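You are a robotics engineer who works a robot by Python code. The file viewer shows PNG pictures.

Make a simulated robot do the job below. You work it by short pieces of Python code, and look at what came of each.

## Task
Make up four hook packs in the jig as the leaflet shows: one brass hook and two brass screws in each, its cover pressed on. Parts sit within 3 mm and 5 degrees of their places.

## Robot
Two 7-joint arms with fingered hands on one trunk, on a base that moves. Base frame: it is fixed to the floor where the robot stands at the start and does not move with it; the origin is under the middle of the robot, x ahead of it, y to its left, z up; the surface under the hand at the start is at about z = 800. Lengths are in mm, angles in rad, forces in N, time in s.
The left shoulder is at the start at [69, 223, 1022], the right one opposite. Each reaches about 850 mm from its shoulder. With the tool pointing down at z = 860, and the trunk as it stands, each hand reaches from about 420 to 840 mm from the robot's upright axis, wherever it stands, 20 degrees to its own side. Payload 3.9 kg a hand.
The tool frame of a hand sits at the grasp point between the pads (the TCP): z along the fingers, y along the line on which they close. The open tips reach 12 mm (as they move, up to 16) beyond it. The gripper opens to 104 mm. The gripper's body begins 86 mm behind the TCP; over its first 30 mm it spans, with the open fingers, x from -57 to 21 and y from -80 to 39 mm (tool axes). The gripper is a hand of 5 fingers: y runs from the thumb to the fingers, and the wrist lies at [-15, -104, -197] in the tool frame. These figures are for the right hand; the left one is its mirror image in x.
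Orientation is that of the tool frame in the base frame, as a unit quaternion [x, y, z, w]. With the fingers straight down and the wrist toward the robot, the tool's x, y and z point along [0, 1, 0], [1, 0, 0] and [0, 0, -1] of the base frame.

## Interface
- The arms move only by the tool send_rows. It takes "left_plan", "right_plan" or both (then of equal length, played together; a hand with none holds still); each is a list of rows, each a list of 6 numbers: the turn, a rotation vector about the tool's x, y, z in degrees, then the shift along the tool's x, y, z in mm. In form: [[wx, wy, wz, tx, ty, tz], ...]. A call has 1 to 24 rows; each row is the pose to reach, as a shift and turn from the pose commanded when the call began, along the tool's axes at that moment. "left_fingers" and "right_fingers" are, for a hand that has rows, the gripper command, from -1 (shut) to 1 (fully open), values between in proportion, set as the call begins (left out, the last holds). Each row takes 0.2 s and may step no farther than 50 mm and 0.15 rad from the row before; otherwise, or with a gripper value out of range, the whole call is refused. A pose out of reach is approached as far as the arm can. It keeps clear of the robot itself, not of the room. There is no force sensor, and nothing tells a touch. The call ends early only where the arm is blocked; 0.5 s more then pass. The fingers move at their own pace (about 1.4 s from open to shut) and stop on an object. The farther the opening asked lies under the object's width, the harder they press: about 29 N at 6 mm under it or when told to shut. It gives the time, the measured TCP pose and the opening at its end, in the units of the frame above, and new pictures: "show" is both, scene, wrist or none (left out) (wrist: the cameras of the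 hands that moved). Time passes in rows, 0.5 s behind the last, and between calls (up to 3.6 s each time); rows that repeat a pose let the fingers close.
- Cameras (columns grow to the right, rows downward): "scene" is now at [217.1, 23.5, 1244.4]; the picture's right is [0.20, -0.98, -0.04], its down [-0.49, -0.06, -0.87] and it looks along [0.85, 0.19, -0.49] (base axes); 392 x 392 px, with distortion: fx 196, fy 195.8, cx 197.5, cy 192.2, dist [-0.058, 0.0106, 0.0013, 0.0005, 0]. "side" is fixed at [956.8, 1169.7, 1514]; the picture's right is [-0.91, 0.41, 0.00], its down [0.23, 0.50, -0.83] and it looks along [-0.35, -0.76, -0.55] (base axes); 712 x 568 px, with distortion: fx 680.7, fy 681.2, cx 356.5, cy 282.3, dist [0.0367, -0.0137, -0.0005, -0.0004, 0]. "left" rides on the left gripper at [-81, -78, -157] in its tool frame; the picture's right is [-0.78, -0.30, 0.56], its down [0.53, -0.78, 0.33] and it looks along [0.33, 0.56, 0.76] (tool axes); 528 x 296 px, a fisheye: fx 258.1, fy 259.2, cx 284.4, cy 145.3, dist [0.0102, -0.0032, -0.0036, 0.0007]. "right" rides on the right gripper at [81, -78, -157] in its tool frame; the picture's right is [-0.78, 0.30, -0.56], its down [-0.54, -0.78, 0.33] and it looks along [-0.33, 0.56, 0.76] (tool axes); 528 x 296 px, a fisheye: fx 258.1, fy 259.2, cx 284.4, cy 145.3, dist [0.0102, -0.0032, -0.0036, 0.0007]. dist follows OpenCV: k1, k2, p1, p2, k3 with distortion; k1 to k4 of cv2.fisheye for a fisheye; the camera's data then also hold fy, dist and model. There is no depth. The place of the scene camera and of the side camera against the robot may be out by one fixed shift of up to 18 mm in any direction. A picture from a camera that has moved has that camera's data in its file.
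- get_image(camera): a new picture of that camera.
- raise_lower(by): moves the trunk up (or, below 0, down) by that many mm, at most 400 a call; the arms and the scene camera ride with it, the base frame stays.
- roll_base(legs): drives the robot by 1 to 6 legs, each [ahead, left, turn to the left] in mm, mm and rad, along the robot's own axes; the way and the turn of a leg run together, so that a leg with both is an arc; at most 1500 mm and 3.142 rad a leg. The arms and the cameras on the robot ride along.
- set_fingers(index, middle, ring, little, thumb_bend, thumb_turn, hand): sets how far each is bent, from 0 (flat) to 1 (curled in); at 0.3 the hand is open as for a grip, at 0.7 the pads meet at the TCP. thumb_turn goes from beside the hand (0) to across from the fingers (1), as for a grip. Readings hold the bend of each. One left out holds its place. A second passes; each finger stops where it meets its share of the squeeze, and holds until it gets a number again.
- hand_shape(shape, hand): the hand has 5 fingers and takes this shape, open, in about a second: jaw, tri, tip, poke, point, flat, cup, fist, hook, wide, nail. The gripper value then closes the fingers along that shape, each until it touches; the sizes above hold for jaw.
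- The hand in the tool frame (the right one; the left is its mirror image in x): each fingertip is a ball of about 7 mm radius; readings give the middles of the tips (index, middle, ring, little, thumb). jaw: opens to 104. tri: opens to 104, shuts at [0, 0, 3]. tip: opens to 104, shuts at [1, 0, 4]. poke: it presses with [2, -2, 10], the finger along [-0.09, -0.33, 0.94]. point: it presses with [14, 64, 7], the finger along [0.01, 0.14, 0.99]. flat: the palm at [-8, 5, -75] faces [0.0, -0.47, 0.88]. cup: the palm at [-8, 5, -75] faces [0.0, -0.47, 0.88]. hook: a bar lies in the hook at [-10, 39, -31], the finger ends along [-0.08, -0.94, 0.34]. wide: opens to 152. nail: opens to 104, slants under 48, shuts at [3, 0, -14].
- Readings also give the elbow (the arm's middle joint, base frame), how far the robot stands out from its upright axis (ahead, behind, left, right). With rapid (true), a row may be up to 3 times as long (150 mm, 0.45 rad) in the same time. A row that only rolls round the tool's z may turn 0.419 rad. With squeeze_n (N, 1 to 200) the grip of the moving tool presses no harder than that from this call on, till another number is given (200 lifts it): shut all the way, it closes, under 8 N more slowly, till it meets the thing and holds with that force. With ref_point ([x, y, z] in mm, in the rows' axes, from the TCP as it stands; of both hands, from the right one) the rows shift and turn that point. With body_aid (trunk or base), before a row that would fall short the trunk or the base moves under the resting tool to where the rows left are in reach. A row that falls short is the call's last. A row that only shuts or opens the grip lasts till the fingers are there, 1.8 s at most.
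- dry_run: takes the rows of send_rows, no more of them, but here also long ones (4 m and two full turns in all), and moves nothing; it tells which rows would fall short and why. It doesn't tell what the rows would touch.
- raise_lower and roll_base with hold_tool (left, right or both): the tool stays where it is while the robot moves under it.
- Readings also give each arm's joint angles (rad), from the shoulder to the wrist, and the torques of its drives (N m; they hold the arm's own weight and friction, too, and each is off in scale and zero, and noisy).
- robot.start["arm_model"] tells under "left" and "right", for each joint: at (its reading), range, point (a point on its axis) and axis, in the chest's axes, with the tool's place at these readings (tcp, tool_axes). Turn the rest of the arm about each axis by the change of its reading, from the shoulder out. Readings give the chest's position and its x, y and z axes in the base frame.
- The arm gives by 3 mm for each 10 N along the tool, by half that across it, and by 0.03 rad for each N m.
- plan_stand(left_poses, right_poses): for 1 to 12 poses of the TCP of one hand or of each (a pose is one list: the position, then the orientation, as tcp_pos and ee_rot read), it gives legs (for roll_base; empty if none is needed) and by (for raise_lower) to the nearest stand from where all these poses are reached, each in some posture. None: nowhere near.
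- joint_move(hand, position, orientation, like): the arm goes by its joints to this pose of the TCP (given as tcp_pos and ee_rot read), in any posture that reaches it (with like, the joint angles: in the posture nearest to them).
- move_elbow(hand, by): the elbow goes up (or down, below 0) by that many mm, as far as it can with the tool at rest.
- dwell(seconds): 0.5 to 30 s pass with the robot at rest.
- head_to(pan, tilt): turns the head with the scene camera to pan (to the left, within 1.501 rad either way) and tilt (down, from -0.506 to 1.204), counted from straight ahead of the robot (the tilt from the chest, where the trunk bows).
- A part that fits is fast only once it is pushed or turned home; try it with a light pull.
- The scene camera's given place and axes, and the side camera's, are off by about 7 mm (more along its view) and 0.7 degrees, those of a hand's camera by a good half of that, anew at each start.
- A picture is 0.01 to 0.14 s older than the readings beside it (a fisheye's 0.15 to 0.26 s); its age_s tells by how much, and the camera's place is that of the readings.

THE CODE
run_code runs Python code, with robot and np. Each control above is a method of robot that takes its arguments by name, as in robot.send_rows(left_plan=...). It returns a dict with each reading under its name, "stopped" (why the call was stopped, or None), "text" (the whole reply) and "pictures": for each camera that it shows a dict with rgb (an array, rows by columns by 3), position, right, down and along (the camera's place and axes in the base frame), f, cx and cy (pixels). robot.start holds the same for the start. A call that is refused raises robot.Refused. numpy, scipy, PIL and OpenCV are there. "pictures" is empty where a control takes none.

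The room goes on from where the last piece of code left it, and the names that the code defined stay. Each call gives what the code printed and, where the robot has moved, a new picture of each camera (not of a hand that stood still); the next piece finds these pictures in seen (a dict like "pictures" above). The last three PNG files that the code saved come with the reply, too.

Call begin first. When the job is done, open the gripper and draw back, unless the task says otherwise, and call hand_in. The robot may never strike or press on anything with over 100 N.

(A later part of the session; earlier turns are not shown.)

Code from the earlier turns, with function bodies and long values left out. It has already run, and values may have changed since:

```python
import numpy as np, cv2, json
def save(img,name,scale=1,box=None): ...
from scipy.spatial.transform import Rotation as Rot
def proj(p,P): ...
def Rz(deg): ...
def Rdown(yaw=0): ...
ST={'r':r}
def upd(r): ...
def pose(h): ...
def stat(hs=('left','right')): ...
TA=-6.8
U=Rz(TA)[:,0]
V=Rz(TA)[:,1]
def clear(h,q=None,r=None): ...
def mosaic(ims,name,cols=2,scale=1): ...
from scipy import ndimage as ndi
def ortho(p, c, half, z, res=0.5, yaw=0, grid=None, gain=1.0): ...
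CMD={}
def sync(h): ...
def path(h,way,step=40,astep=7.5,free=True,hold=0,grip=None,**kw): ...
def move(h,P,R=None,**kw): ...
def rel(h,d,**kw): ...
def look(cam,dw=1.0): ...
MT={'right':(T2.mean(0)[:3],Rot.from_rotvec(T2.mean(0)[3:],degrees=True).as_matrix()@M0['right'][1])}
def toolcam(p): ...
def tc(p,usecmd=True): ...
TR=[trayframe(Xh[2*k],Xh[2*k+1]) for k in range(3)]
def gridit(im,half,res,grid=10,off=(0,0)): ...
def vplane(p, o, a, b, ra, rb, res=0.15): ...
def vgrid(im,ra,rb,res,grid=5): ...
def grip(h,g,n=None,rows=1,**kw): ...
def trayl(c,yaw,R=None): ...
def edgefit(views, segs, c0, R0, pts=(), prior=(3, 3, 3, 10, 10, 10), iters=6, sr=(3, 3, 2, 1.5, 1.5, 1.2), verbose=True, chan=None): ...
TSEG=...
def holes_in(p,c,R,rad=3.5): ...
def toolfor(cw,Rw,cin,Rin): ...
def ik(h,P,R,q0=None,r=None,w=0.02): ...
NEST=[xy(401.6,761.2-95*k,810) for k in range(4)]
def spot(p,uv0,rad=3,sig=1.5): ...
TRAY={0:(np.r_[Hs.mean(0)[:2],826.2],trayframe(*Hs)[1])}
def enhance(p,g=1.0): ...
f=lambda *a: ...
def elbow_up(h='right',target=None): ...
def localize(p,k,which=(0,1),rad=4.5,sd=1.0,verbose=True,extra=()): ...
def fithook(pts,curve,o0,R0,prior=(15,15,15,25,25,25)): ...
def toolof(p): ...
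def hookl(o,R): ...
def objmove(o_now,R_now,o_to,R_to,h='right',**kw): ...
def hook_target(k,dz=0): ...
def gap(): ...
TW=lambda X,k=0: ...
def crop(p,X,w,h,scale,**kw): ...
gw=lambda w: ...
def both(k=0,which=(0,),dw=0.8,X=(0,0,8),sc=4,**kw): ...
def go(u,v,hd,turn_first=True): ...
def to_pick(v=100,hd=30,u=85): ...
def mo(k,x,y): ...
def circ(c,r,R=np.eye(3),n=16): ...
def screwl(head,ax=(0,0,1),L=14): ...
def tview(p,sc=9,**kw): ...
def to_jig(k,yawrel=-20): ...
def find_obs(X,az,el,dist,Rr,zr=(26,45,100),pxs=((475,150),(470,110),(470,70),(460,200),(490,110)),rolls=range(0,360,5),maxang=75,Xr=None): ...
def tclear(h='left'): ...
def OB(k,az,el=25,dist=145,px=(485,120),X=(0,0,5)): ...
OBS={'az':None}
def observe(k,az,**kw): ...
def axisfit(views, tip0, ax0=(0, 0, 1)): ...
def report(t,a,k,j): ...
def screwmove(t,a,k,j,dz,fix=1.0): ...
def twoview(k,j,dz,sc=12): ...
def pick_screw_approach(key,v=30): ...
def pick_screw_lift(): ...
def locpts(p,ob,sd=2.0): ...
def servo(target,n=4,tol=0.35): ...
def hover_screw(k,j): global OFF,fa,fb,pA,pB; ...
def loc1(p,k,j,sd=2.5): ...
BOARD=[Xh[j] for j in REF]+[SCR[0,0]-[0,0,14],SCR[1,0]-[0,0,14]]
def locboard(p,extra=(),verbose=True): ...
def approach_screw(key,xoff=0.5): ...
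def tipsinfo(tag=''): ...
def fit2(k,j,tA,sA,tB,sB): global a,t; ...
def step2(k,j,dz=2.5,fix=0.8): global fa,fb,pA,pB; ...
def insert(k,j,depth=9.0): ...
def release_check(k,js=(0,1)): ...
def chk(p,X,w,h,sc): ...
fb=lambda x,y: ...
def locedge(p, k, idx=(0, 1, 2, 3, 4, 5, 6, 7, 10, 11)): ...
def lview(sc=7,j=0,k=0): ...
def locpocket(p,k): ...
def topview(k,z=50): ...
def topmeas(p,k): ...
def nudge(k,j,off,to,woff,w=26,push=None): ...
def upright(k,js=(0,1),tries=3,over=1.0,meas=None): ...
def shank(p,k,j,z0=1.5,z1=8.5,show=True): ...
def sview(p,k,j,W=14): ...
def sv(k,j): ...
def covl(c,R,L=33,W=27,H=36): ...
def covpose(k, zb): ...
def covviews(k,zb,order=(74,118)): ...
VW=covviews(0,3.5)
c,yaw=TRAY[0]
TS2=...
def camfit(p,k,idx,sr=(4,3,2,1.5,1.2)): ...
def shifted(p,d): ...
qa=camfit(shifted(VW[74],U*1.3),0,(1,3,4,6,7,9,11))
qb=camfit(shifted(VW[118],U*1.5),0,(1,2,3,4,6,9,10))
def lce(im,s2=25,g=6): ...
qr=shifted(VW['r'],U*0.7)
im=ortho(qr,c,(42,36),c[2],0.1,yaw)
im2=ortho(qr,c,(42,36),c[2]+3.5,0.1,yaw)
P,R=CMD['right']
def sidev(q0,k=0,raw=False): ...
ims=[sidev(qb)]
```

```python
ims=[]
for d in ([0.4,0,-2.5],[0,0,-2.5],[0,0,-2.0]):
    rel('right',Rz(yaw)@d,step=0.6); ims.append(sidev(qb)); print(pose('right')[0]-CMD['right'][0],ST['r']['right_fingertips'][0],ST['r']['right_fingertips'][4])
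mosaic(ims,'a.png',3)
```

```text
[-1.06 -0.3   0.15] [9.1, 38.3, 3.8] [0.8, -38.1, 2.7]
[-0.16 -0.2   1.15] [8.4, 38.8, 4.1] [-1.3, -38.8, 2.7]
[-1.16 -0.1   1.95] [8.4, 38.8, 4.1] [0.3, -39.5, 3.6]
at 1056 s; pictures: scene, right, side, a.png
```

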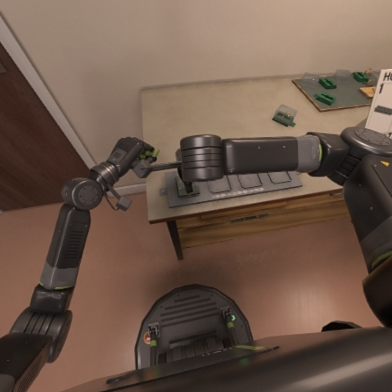

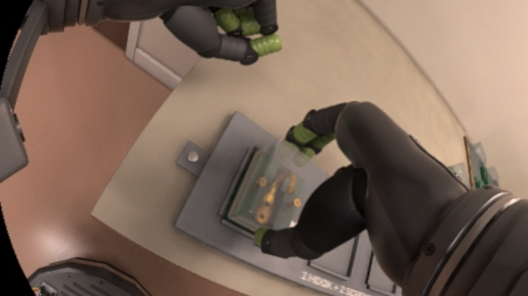

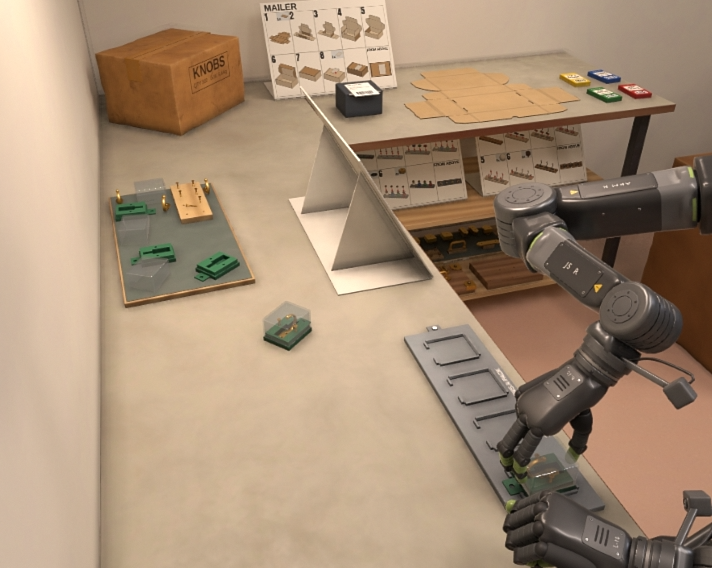

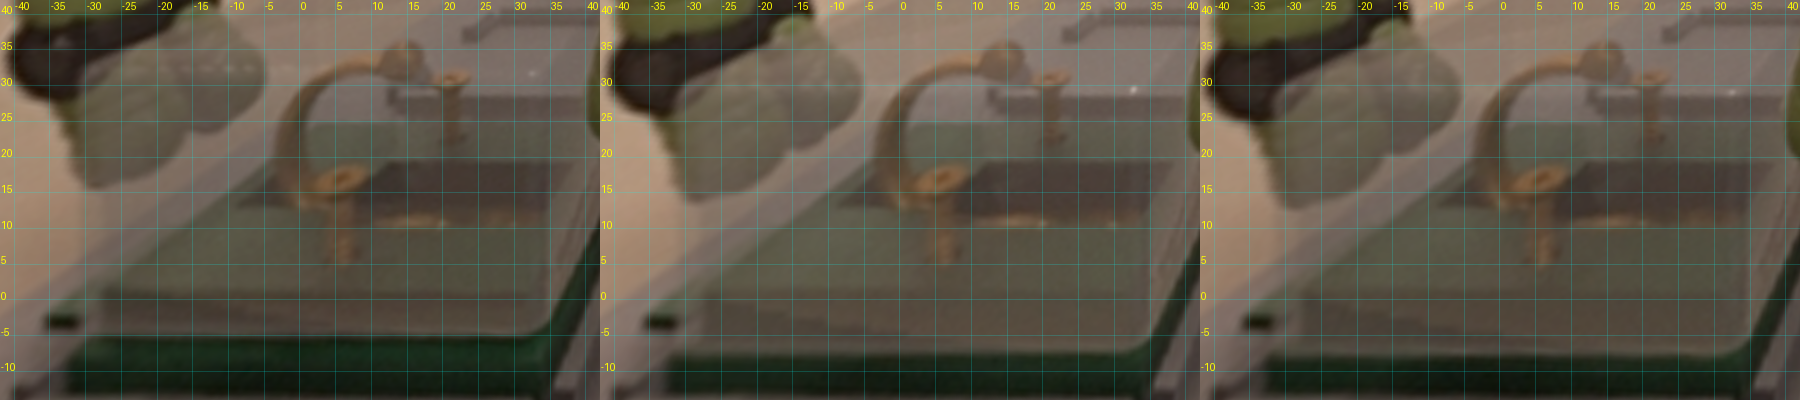

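```python
ims=[]
rel('right',[0,0,4.2],step=0.6); ims.append(sidev(qb)); print(pose('right')[0]-CMD['right'][0])
rel('right',[0,0,-3.2],step=0.6); ims.append(sidev(qb)); print(pose('right')[0]-CMD['right'][0])
mosaic(ims,'a.png',2,1.3)
```

```text
[-0.26 -0.3  -0.95]
[-0.86 -0.3   0.55]
at 1061 s; pictures: scene, side, a.png
```

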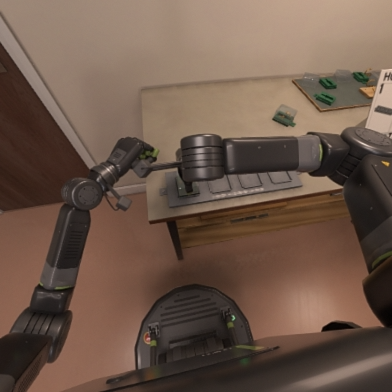

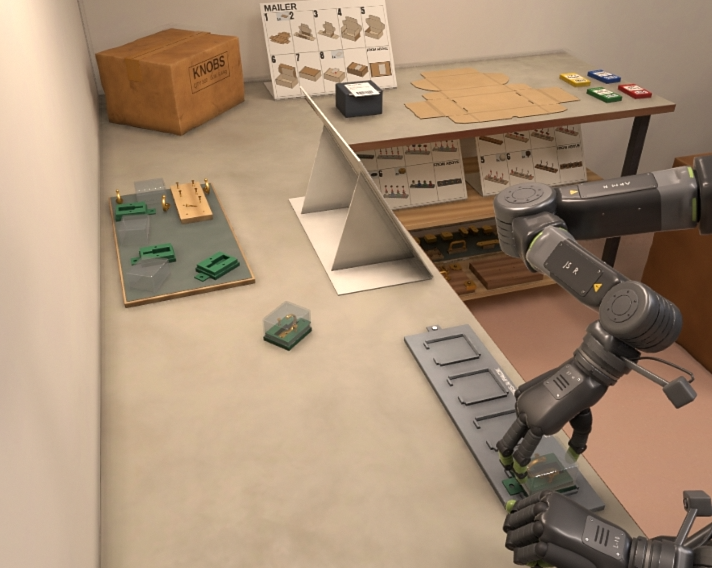

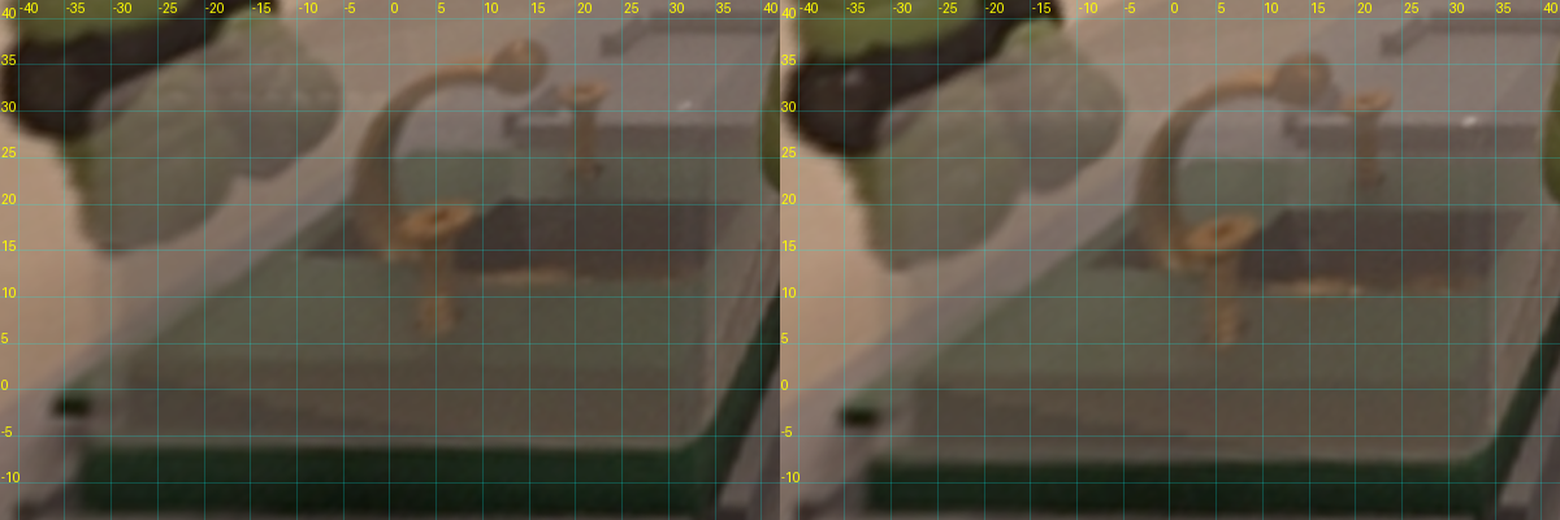

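```python
grip('right',gw(84)); rel('right',[0,0,34],step=8)
grip('right',gw(10),n=15); print(ST['r']['right_fingertips'])
ims=[sidev(qb)]
c,yaw=TRAY[0]; R=Rdown(yaw)
Pc=c+Rz(yaw)@[-1.5,0,28+11+2]; move('right',Pc,R,step=4,free=False)
rel('right',[0,0,-9],step=1); ims.append(sidev(qb)); print(pose('right')[0]-CMD['right'][0],ST['r']['right_fingertips'])
rel('right',[0,0,25],step=3); ims.append(sidev(qb))
mosaic(ims,'a.png',3)
```

```text
[[8.8, 11.9, 4.9], [-8.1, 12.2, 4.3], [-24.8, -7.5, -54.8], [-36.5, -8.0, -62.1], [-0.2, -12.9, 2.7]]
FELL SHORT [-0.02  0.29  8.2 ]
t: 1069.6
left_tcp_pos: [600.4, 779.8, 849.5]
left_ee_rot: [0.86, 0.327, 0.106, 0.378]
left_gripper_width: 0.0
left_shape: fist
left_bend: [1.0, 1.0, 1.0, 1.0, 0.86, 0.85]
left_fingertips: [[-5.9, -5.3, -58.0], [9.4, -6.8, -57.5], [23.6, -8.9, -61.9], [37.3, -9.9, -67.0], [-19.9, 18.2, -20.0]]
left_joint angles: [0.421, 0.253, -0.361, 1.833, 0.916, -0.644, -0.422]
left_joint torques: [12.02, 1.32,
[ 1.3  0.2 -0.7] [[8.8, 11.9, 4.9], [-8.8, 12.5, 3.6], [-24.8, -7.5, -54.8], [-36.2, -7.7, -62.0], [0.1, -13.4, 2.6]]
FELL SHORT [ 0.8 -1.2 -8.3]
t: 1072.7
left_tcp_pos: [601.4, 779.1, 849.5]
left_ee_rot: [0.86, 0.327, 0.106, 0.378]
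left_gripper_width: 0.0
left_shape: fist
left_bend: [1.0, 1.0, 1.0, 1.0, 0.86, 0.85]
left_fingertips: [[-5.9, -5.3, -58.0], [9.4, -6.8, -57.5], [23.6, -8.9, -61.9], [37.3, -9.9, -67.0], [-19.9, 18.2, -20.0]]
left_joint angles: [0.421, 0.253, -0.36, 1.834, 0.915, -0.646, -0.421]
left_joint torques: [12.09, 1.05,
at 1073 s; pictures: scene, right, side, a.png
```

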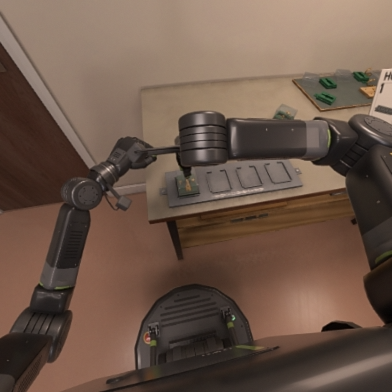

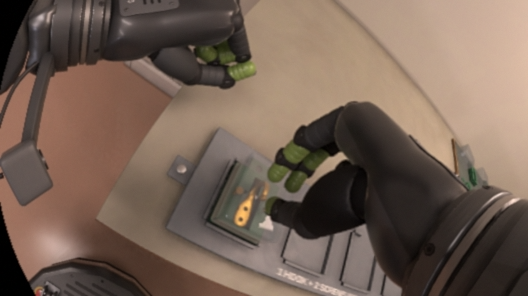

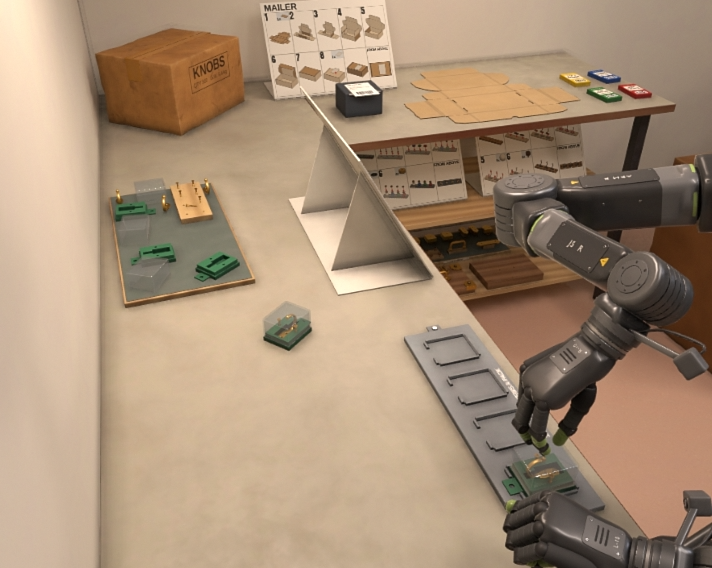

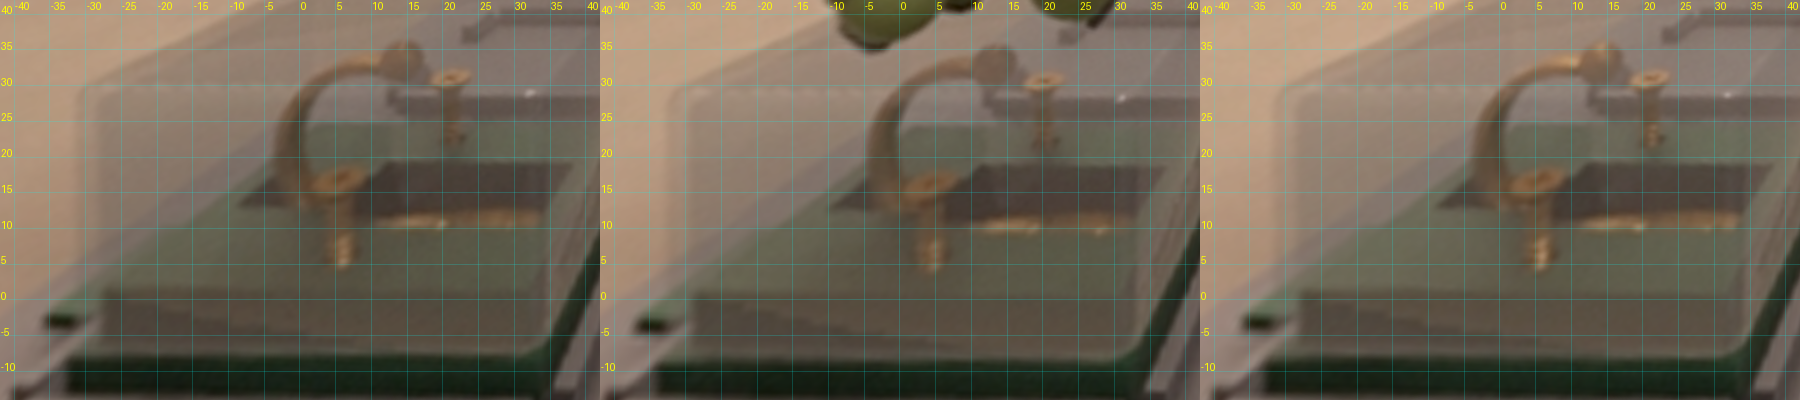

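```python
upd(robot.dwell(seconds=0.6)); sync('right')
c,yaw=TRAY[0]; R=Rdown(yaw); P=c+[0,0,62+165.6]-R@MT['right'][0]
rel('right',[0,0,10],step=5); move('right',P,R,step=20)
q=locpocket(tc(look('right',0.8)),0)
A=gridit(ortho(enhance(q),c,(42,36),c[2]+11.5,0.12,yaw),(42,36),0.12,5)
pB=tc(observe(0,118))
save(A,'a.png'); 
pA=tc(observe(0,74))
mosaic([sview(pB,0,0),sview(pB,0,1),sview(pA,0,0),sview(pA,0,1)],'b.png',4)
```

```text
locpocket [ 1.37 -0.37 -0.  ] 0.57
at 1083 s; pictures: scene, right, left, side, a.png, b.png
```

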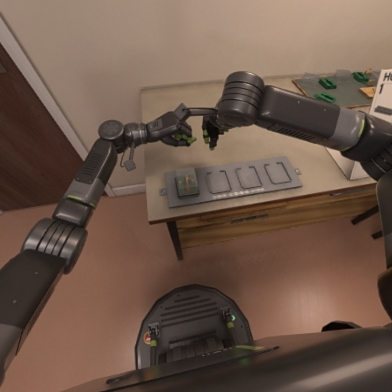

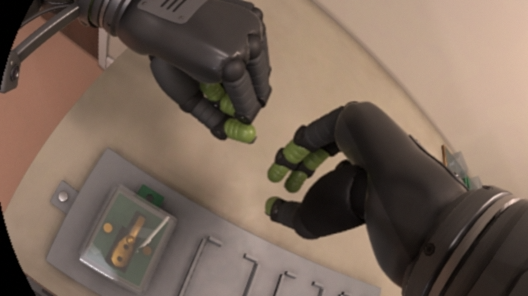

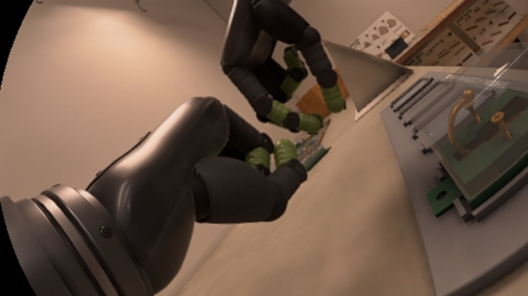

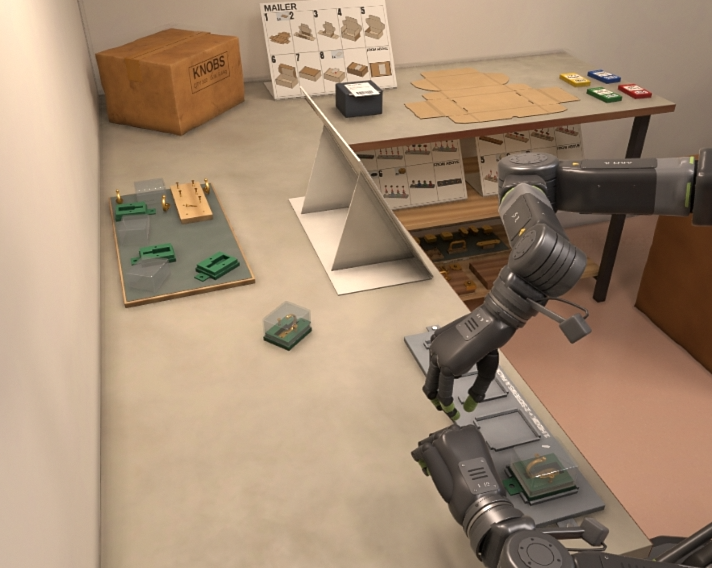

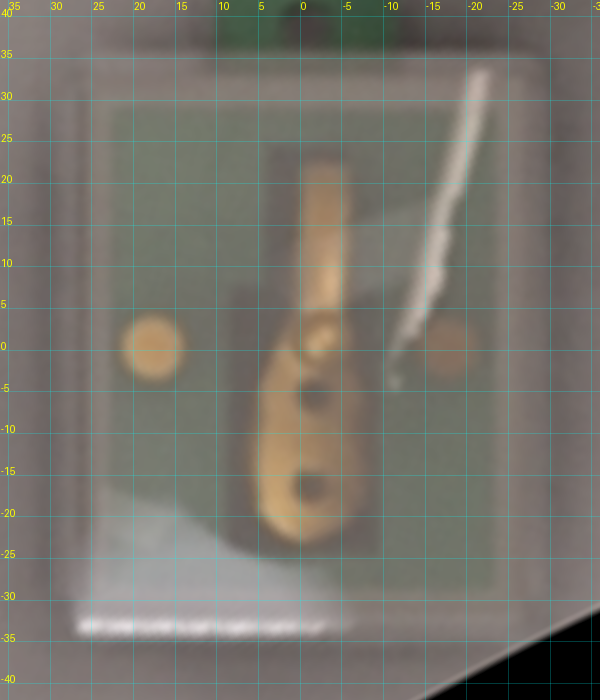

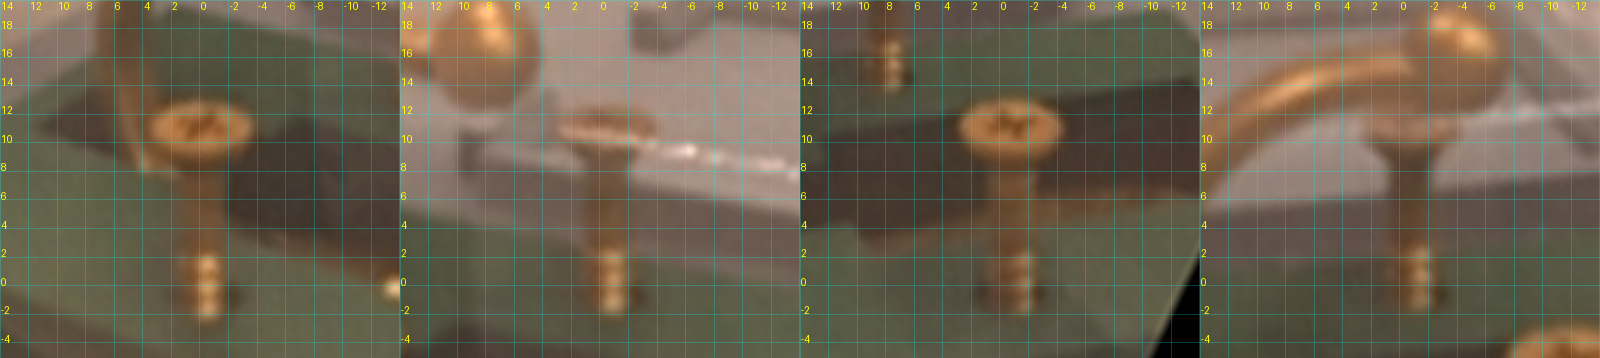

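```python
Pl,Rl=CMD['left']; path('left',[(Pl+V*50+U*10+[0,0,25],None),(Pl+V*90+U*20+[0,0,120],None)]); OBS['az']=None
NV={}
ims=[]
for k in (1,2,3):
    R=Rdown(TA); P=NEST[k]+[0,0,75+165.6]-R@MT['right'][0]
    move('right',P,R,step=30); q=tc(look('right',0.9)); NV[k]=q; print(k,clear('right'))
    ims.append(gridit(ortho(enhance(q),NEST[k],(48,40),814,0.14,TA),(48,40),0.14,5))
mosaic(ims,'a.png',3)
```

```text
1 [268. 256. 308.]
2 [315. 229. 215.]
3 [351. 158. 120.]
at 1091 s; pictures: scene, right, left, side, a.png
```

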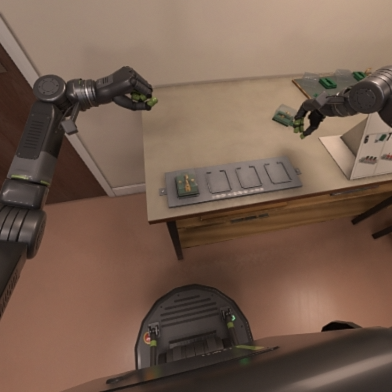

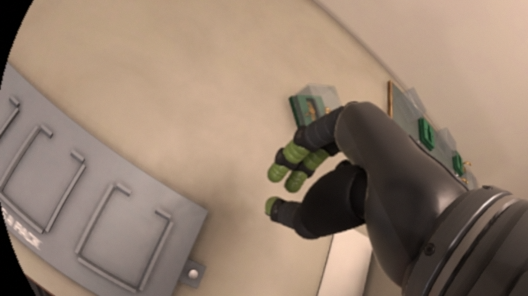

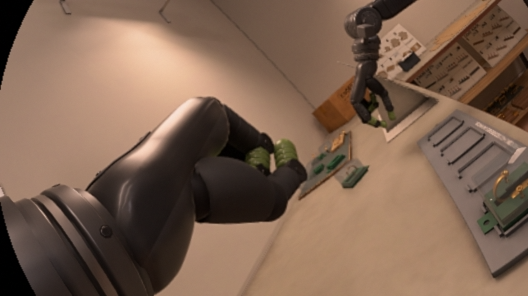

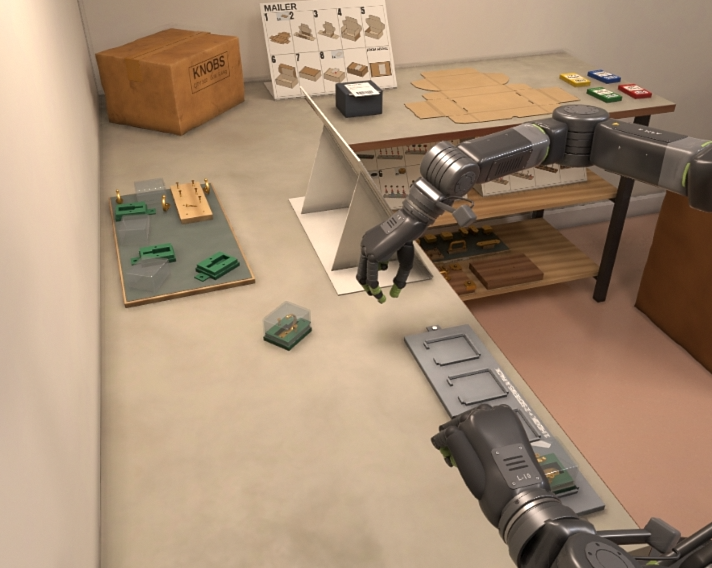

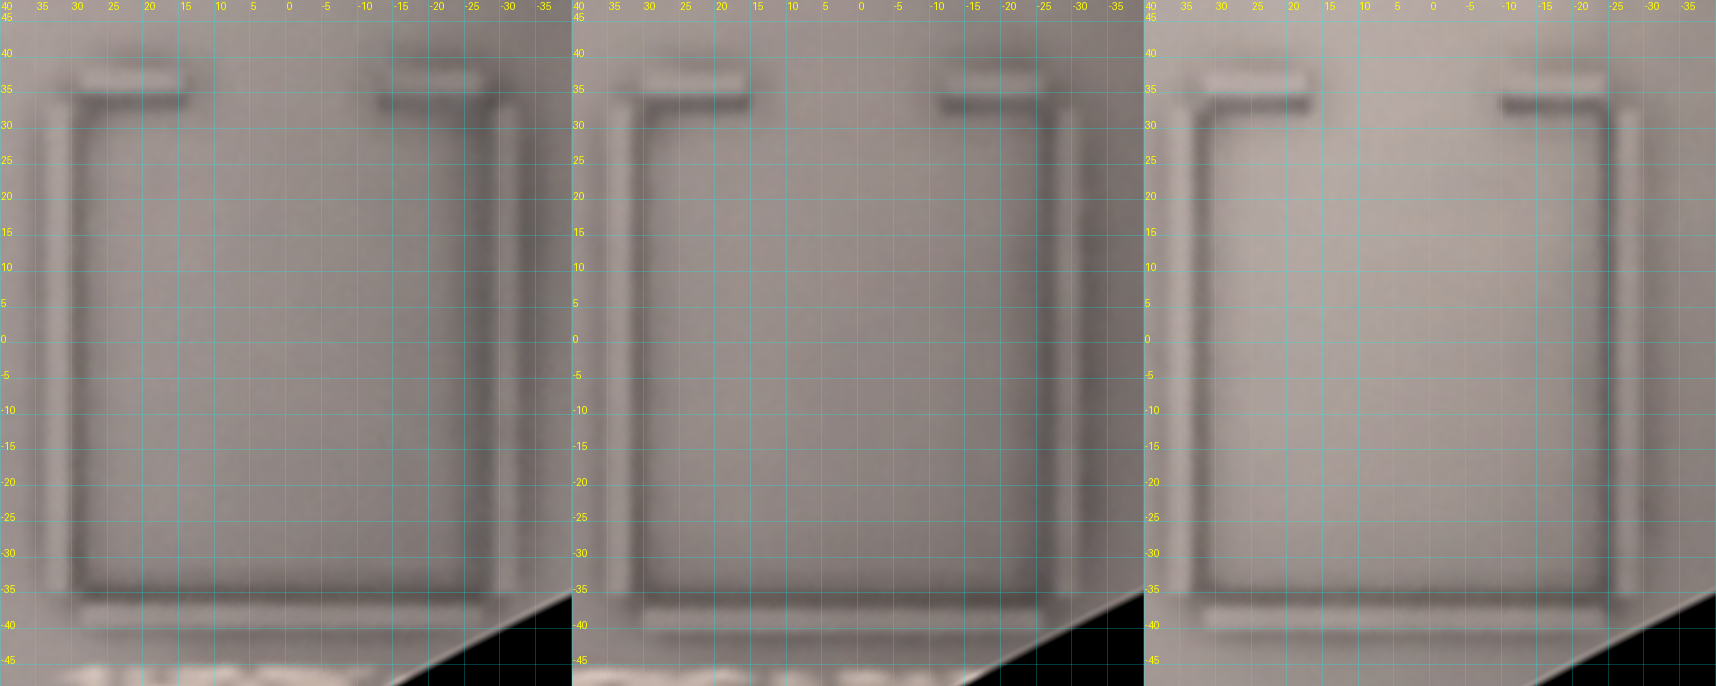

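```python
for k,d in ((1,(-0.8,0.7)),(2,(-1.0,2.0)),(3,(-1.05,3.4))): NEST[k]=NEST[k]+U*d[0]+V*d[1]
move('right',NEST[1]+[20,0,150],Rdown(TA),step=35)
to_pick(200)
grip('right',gw(84),n=8)
ct,yt=TR[0]
move('right',[ct[0],ct[1],1060],Rdown(yt)); elbow_up(); print(clear('right'))
move('right',[ct[0],ct[1],875],Rdown(yt),step=25); print(clear('right')); stat(('right',))
q=locboard(look('right',0.8))
mosaic([crop(q,ct,120,120,5,lines=trayl(ct,yt)[0],pts=trayl(ct,yt)[1])[0]],'a.png',1)
```

```text
[180. 178. 232.]
[120.  94. 168.]
right [738.5  22.7 874.2] ypr [29.59 -0.06 -0.1 ] w 83.9 elb [433.9, -231.6, 1166.8] q [0.784, 1.119, -1.126, 1.513, 0.995, -0.663, 0.422]
base [113.8, 182.6, 0.417] chest [86.0, 172.3, 1273.8] pitch 0.1 trunk [-387.0, 4.0] t 1115.0
loc 1 [-0.62 -0.01 -0.28] sd [0.67 0.36 1.15] [-0.1  0.1]
at 1116 s; pictures: scene, right, left, side, a.png
```

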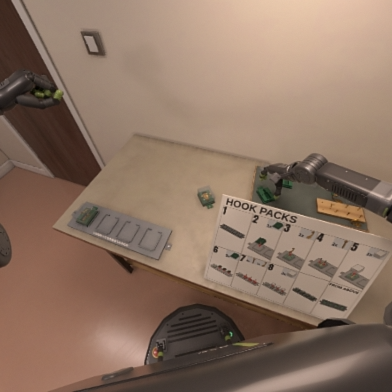

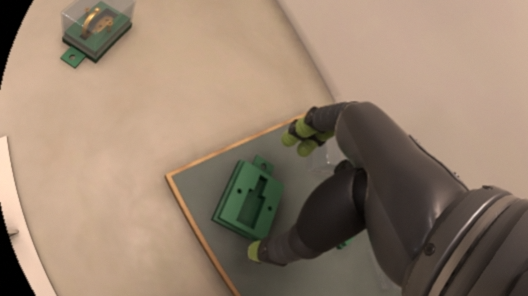

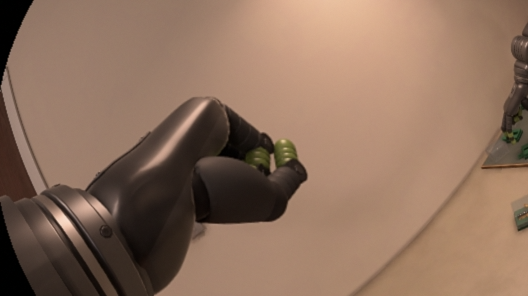

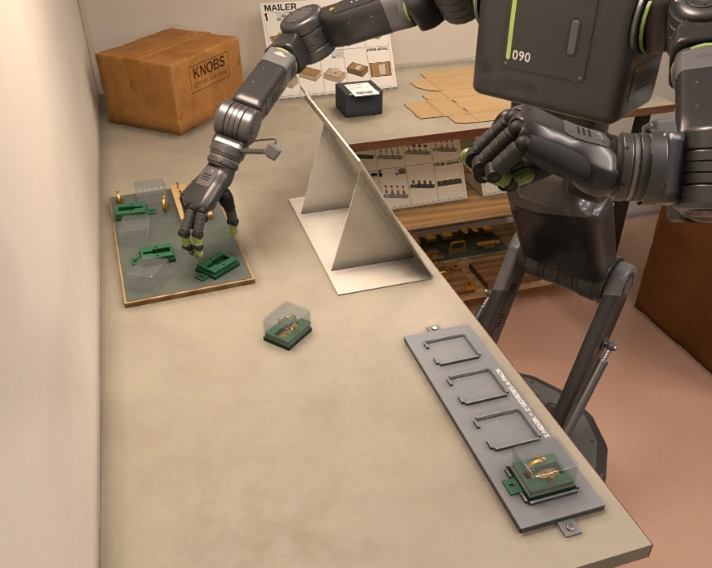

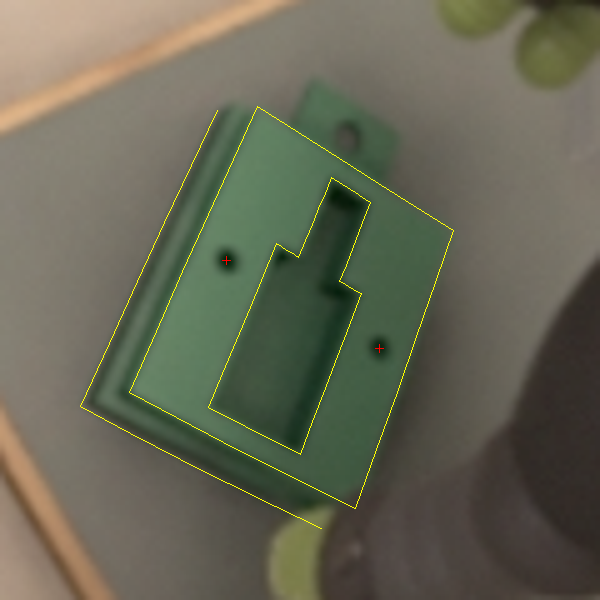

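```python
upd(robot.move_elbow(hand='right',by=50.)); upd(robot.dwell(seconds=0.5)); print(clear('right'),ST['r']['right_elbow'])
qq,e_=ik('right',ct+[0,0,1.3],Rdown(yt)); print(qq,e_,clear('right',qq))
```

```text
[161. 122. 167.] [458.5, -225.2, 1211.9]
[ 1.1   1.07 -1.69  1.39  1.   -0.41  0.62] 4.7885224547121456e-05 [140. 101. 171.]
at 1118 s; pictures: scene, side
```

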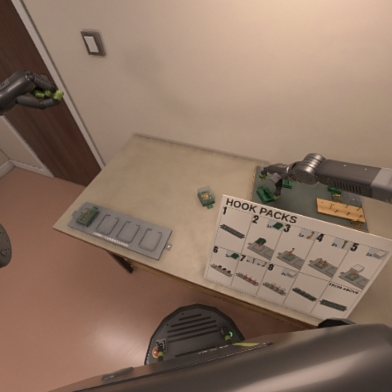

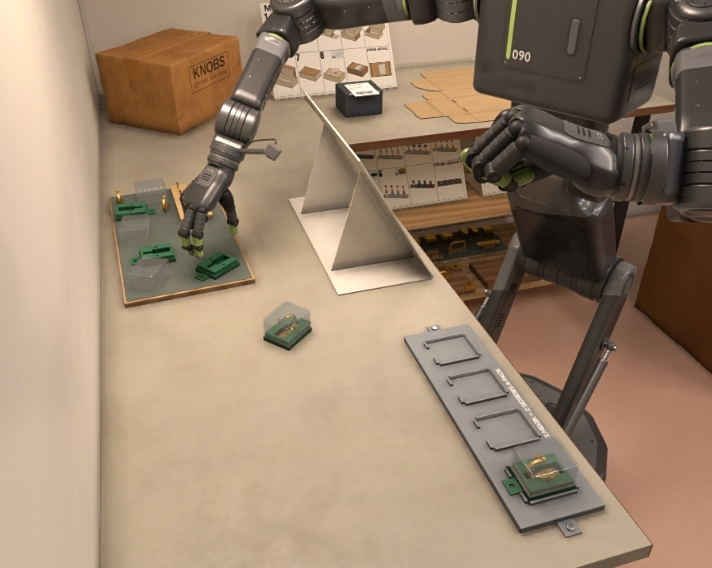

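```python
def loctray(p,ct,yt,sd=1.2):
    p=tc(p); ob=[]
    for X in trayl(ct,yt)[1]:
        q,cst=spot(p,proj(p,X)[0],3.5,1.2)
        if cst>0.3: ob.append((X,q,0.15))
    return locpts(p,ob,sd)
def tray_down(ct,yt,zg=1.3):
    Rg=Rdown(yt); T=ct+[0,0,zg]
    move('right',T+[0,0,18],Rg,step=10)
    q=loctray(look('right',0.7),ct,yt); e=toolof(q)[0]-(T+[0,0,18]); print(e,clear('right'))
    rel('right',np.array([0,0,-18])-e*0.8,step=5)
    q=loctray(look('right',0.7),ct,yt); Pt,Rt_=toolof(q); print('err',Pt-T,clear('right'))
    return Rt_.T@(ct-Pt),Rt_.T@Rz(yt),q
def tray_inhand(cin,Rin,p=None):
    p=toolcam(p or look('right',0.8))
    c1,R1=edgefit([(p,[0,1,2,3,4,5,6,7,10,11])],TSEG,cin,Rin,pts=holes_in(p,cin,Rin),prior=(2,2,1.5,4,4,4))
    return c1,R1,crop(p,cin,120,120,4,lines=trayl(c1,0,R1)[0],pts=trayl(c1,0,R1)[1])[0]
grip('right',gw(76))
cin,Rin,q=tray_down(ct,yt)
c0,R0_,A=tray_inhand(cin,Rin,q)
grip('right',gw(52),n=8); upd(robot.dwell(seconds=1.0)); print(ST['r']['right_fingertips'],ST['r']['right_gripper_width'])
rel('right',[0,0,6],step=2); rel('right',[0,0,14],step=7)
c1,R1,B=tray_inhand(c0,R0_); print(ST['r']['right_fingertips'],ST['r']['right_gripper_width'])
mosaic([A,B],'a.png',2)
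```

```text
loc 2 [-0.79 -0.02  0.2 ] sd [0.48 0.16 0.77] [-0.2 -0.3  0.2  0.3]
[-1.12  0.09  0.49] [149. 108. 165.]
loc 2 [-0.86  0.15 -0.08] sd [0.48 0.16 0.69] [-0.3  0.   0.2 -0. ]
err [ 0.22 -0.   -0.32] [139.  99. 168.]
edgefit n 20 rms 1.18 dx [ 0.61 -0.45 -0.87  0.07  0.4   0.09] sd [0.37 0.41 0.79 0.58 0.55 0.26]
[[8.0, 34.2, 3.8], [-8.9, 35.5, 4.2], [-24.9, -4.9, -65.5], [-36.5, -5.6, -70.6], [0.5, -36.7, 2.3]] 56.3
edgefit n 20 rms 1.13 dx [-0.4  -0.7   0.44  0.62 -0.01 -0.35] sd [0.39 0.42 0.83 0.67 0.6  0.27]
[[8.0, 34.2, 3.8], [-8.9, 35.5, 4.2], [-25.3, -3.4, -65.2], [-36.5, -5.6, -70.6], [0.5, -36.7, 2.3]] 56.3
at 1127 s; pictures: scene, right, side, a.png
```

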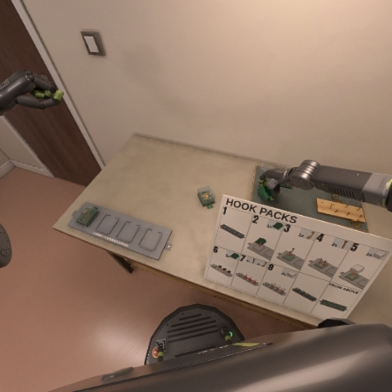

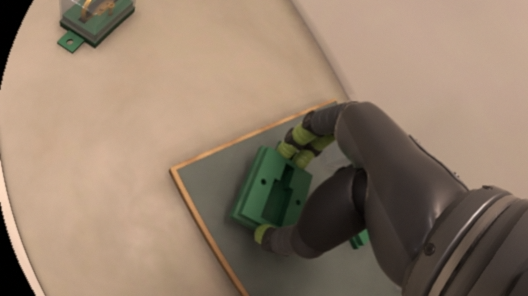

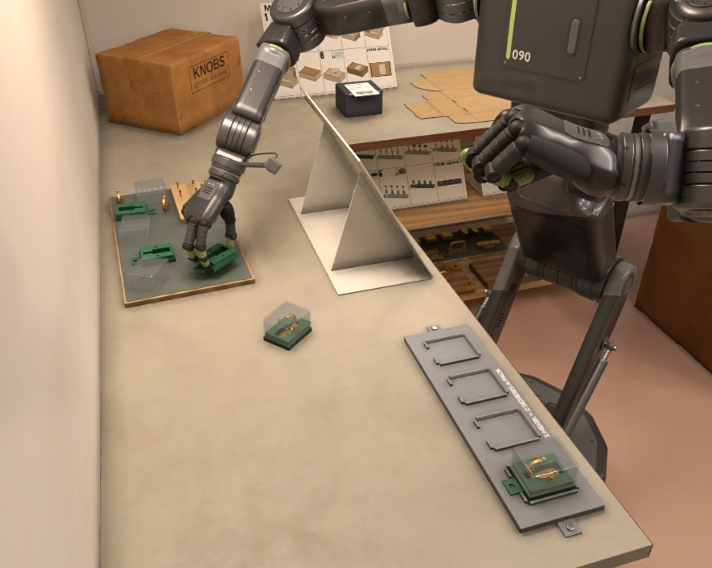

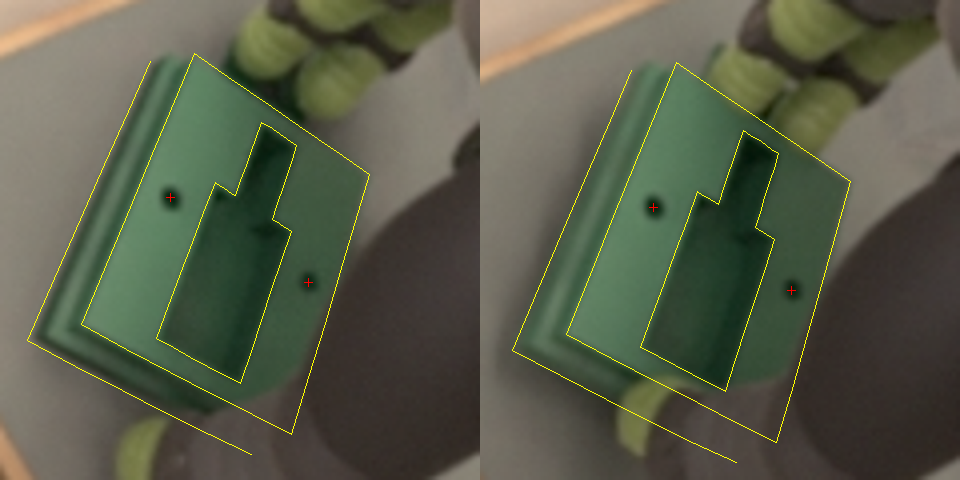

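```python
BOARD=BOARD[2:]
tb=(cin-c0, Rin@R0_.T)   # bias of the in-hand fit
rel('right',[0,0,60],step=15)
to_jig(1)
c2,R2,A=tray_inhand(c1,R1)
cin=c2+tb[0]; Rin=tb[1]@R2; print(cin,Rot.from_matrix(Rdown(0)@Rin).as_rotvec(degrees=True))
k=1; TRAY[k]=(NEST[k]+[0,0,16.2],TA)
def traypose(k,dz): return toolfor(NEST[k]+[0,0,16.2+dz],Rz(TA),cin,Rin)
P,R=traypose(k,9)
path('right',[(P+[0,-10,90],R),(P+[0,0,25],None)],step=25); move('right',P,R,step=8)
pr=tc(look('right',0.8)); e=toolof(pr)[0]-P; print(e,clear('right'))
def nestline(k):
    T=lambda L:np.array(L,float)@Rz(TA).T+NEST[k]
    return [T([(-34,32.7,4.3),(34,32.7,4.3)]),T([(-38.9,28,4.3),(-38.9,-28,4.3)]),T([(38.9,28,4.3),(38.9,14,4.3)]),T([(-34,-32.7,4.3),(34,-32.7,4.3)])]
B=crop(pr,NEST[k]+[0,0,10],120,120,4,lines=nestline(k))[0]
mosaic([A,B],'a.png',2)
```

```text
edgefit n 20 rms 1.1 dx [-0.3   0.78  1.53  0.03  0.59  0.02] sd [0.52 0.53 1.07 0.74 0.65 0.3 ]
[-0.58 -0.11  2.95] [0.72 0.8  0.36]
[ 0.83  0.04 -0.73] [182. 182. 402.]
at 1150 s; pictures: scene, right, left, side, a.png
```

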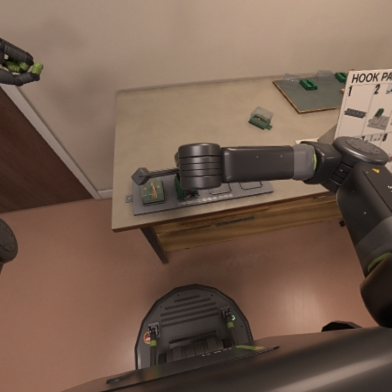

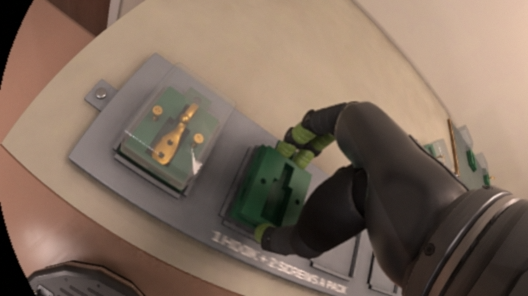

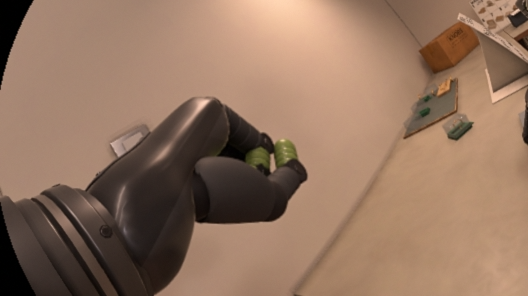

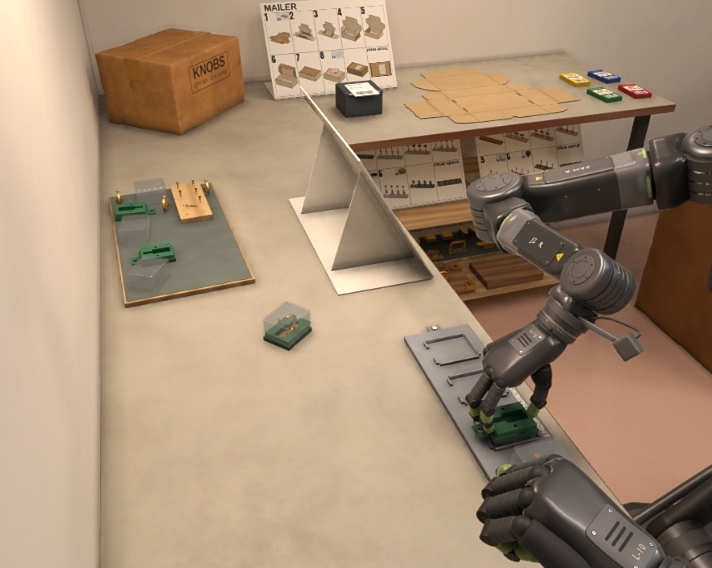

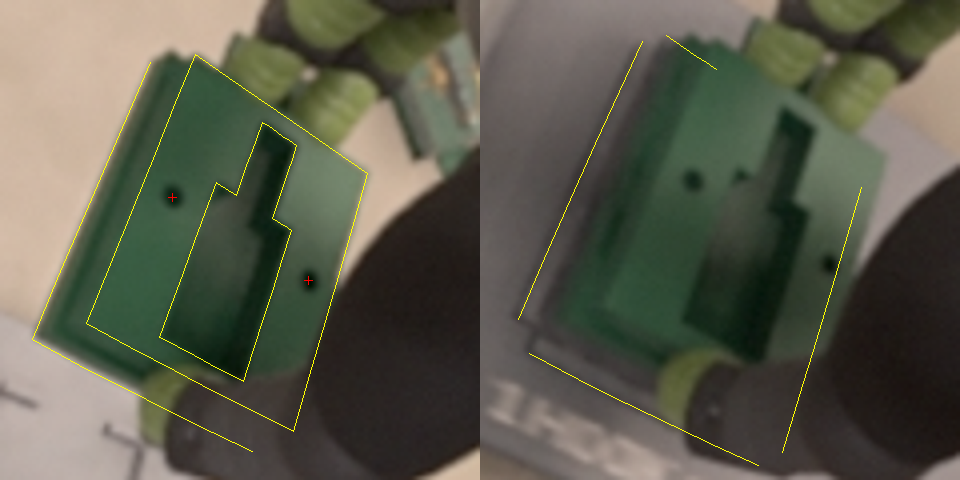

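```python
cin=cin-np.array([-0.3,0.78,1.53])*0.7
P,R=traypose(1,0); P=P-e*0.6
move('right',P+[0,0,3],R,step=1.5,free=False); pa=look('right',0.6)
move('right',P+[0,0,-0.8],R,step=0.8,free=False); pb=look('right',0.6); print(pose('right')[0]-CMD['right'][0])
_,_,A=tray_inhand(c2,R2,pa); _,_,B=tray_inhand(c2,R2,pb)
grip('right',gw(76)); rel('right',[0,0,45],step=8)
def traytop(k,z=58):
    R=Rdown(TA); P=NEST[k]+[0,0,16+z+165.6]-R@MT['right'][0]
    move('right',P,R,step=25); q=tc(look('right',0.9)); c,yaw=TRAY[k]
    ob=[]
    c1,R1=edgefit([(q,[0,1,2,3,4,5,6,7,8,9])],TS2,c,Rz(yaw),pts=holes_in(q,c,Rz(yaw)),prior=(2,2,0.1,0.05,0.05,3))
    y1=np.degrees(np.arctan2(R1[1,0],R1[0,0])); print('tray-nest uv',Rz(TA).T@(c1-NEST[k]),'yaw',y1)
    return c1,y1,q,gridit(ortho(enhance(q),NEST[k],(52,40),818,0.14,TA),(52,40),0.14,5)
c1,y1,q,C=traytop(1)
mosaic([A,B],'a.png',2); save(C,'b.png')
```

```text
[1.78 1.46 0.68]
edgefit n 20 rms 1.14 dx [ 0.59 -0.28 -0.95  0.09 -0.08  0.09] sd [0.39 0.42 0.84 0.65 0.58 0.27]
edgefit n 20 rms 1.06 dx [ 0.03  0.27  0.08 -0.41 -1.22 -0.15] sd [0.34 0.36 0.72 0.56 0.54 0.25]
edgefit n 28 rms 1.23 dx [ 0.5  -0.11  0.04 -0.    0.    0.3 ] sd [0.08 0.08 0.11 0.05 0.05 0.26]
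tray-nest uv [ 0.51 -0.05 16.24] yaw -6.504737326286955
at 1160 s; pictures: scene, right, side, a.png, b.png
```

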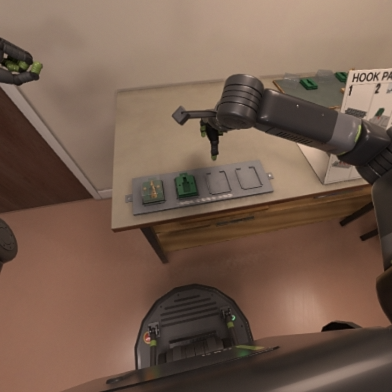

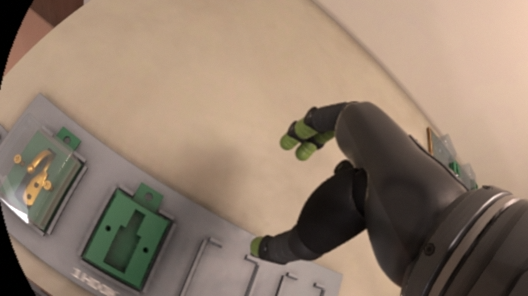

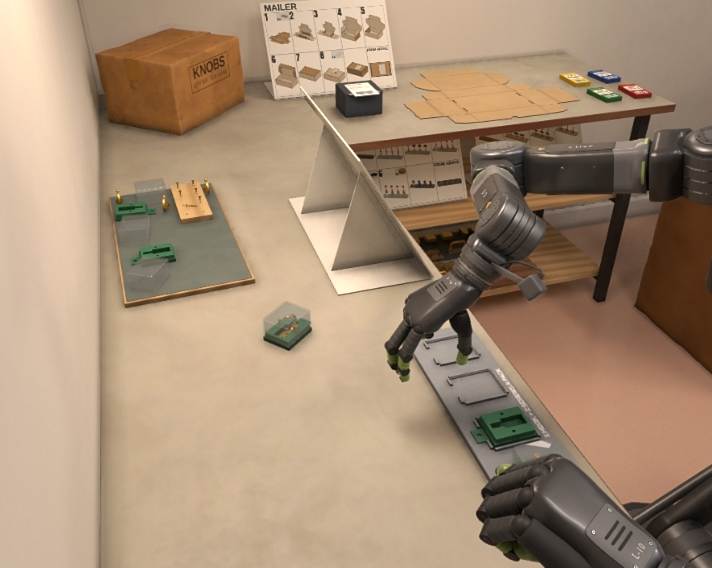

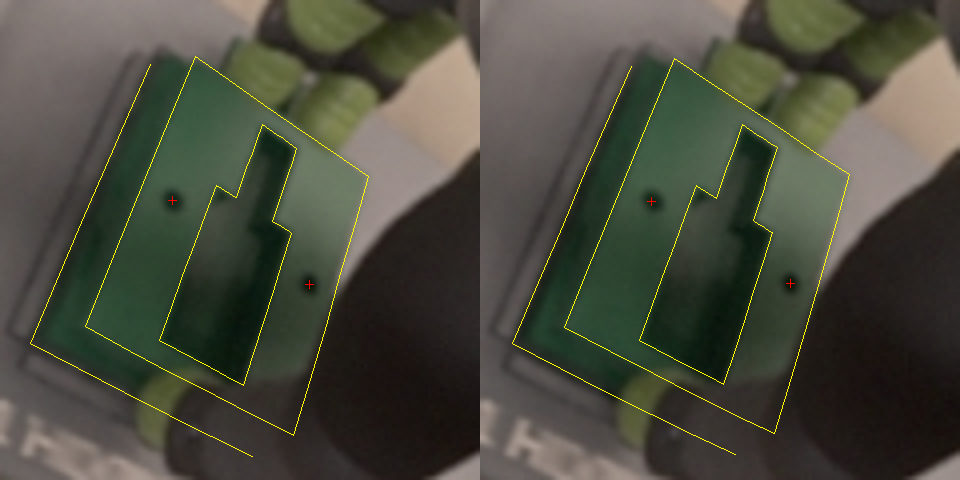

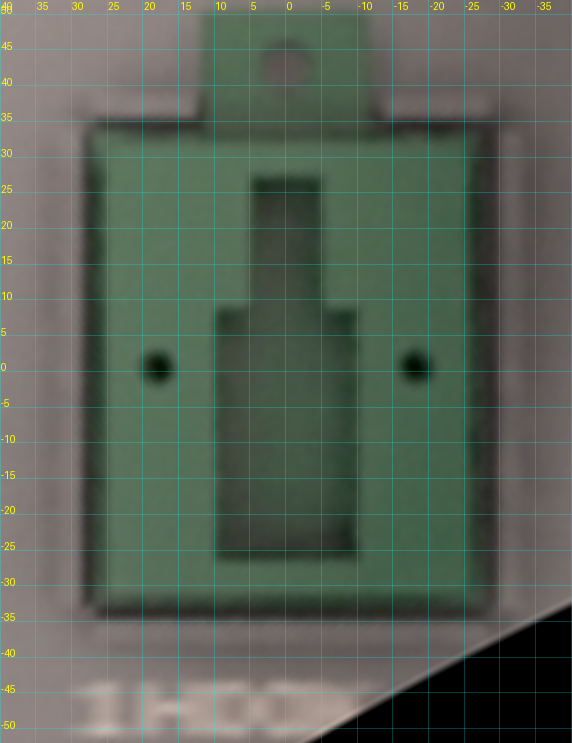

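```python
TRAY[1]=(np.r_[c1[:2],826.2],y1)
to_pick(100)
grip('right',gw(76),n=8)
ct,yt=TR[2]
move('right',[780,ct[1],1060],Rdown(yt)); elbow_up(); print(clear('right'))
path('right',[([ct[0],ct[1],980],None),([ct[0],ct[1],875],None)],step=25); print(clear('right')); stat(('right',))
q=loctray(look('right',0.8),ct,yt)
qq,e_=ik('right',ct+[0,0,1.3],Rdown(yt)); print(qq,e_,clear('right',qq))
mosaic([crop(q,ct,120,120,5,lines=trayl(ct,yt)[0],pts=trayl(ct,yt)[1])[0]],'a.png',1)
```

```text
[188. 187. 266.]
[105. 104. 247.]
right [836.9 -65.3 876.3] ypr [-4.13  0.01  0.16] w 75.3 elb [483.8, -231.6, 1155.1] q [1.025, 0.829, -1.244, 1.072, 0.759, -0.873, 0.963]
base [100.9, 93.9, 0.415] chest [78.0, 84.4, 1270.0] pitch 0.2 trunk [-385.0, 6.0] t 1177.7
loc 2 [-0.34 -0.63  0.1 ] sd [0.32 0.36 0.84] [-0.   0.2  0.1 -0.1]
[ 0.98  0.74 -1.26  0.91  0.75 -0.76  0.95] 8.690285784782205e-05 [ 85.  83. 251.]
at 1179 s; pictures: scene, right, left, side, a.png
```

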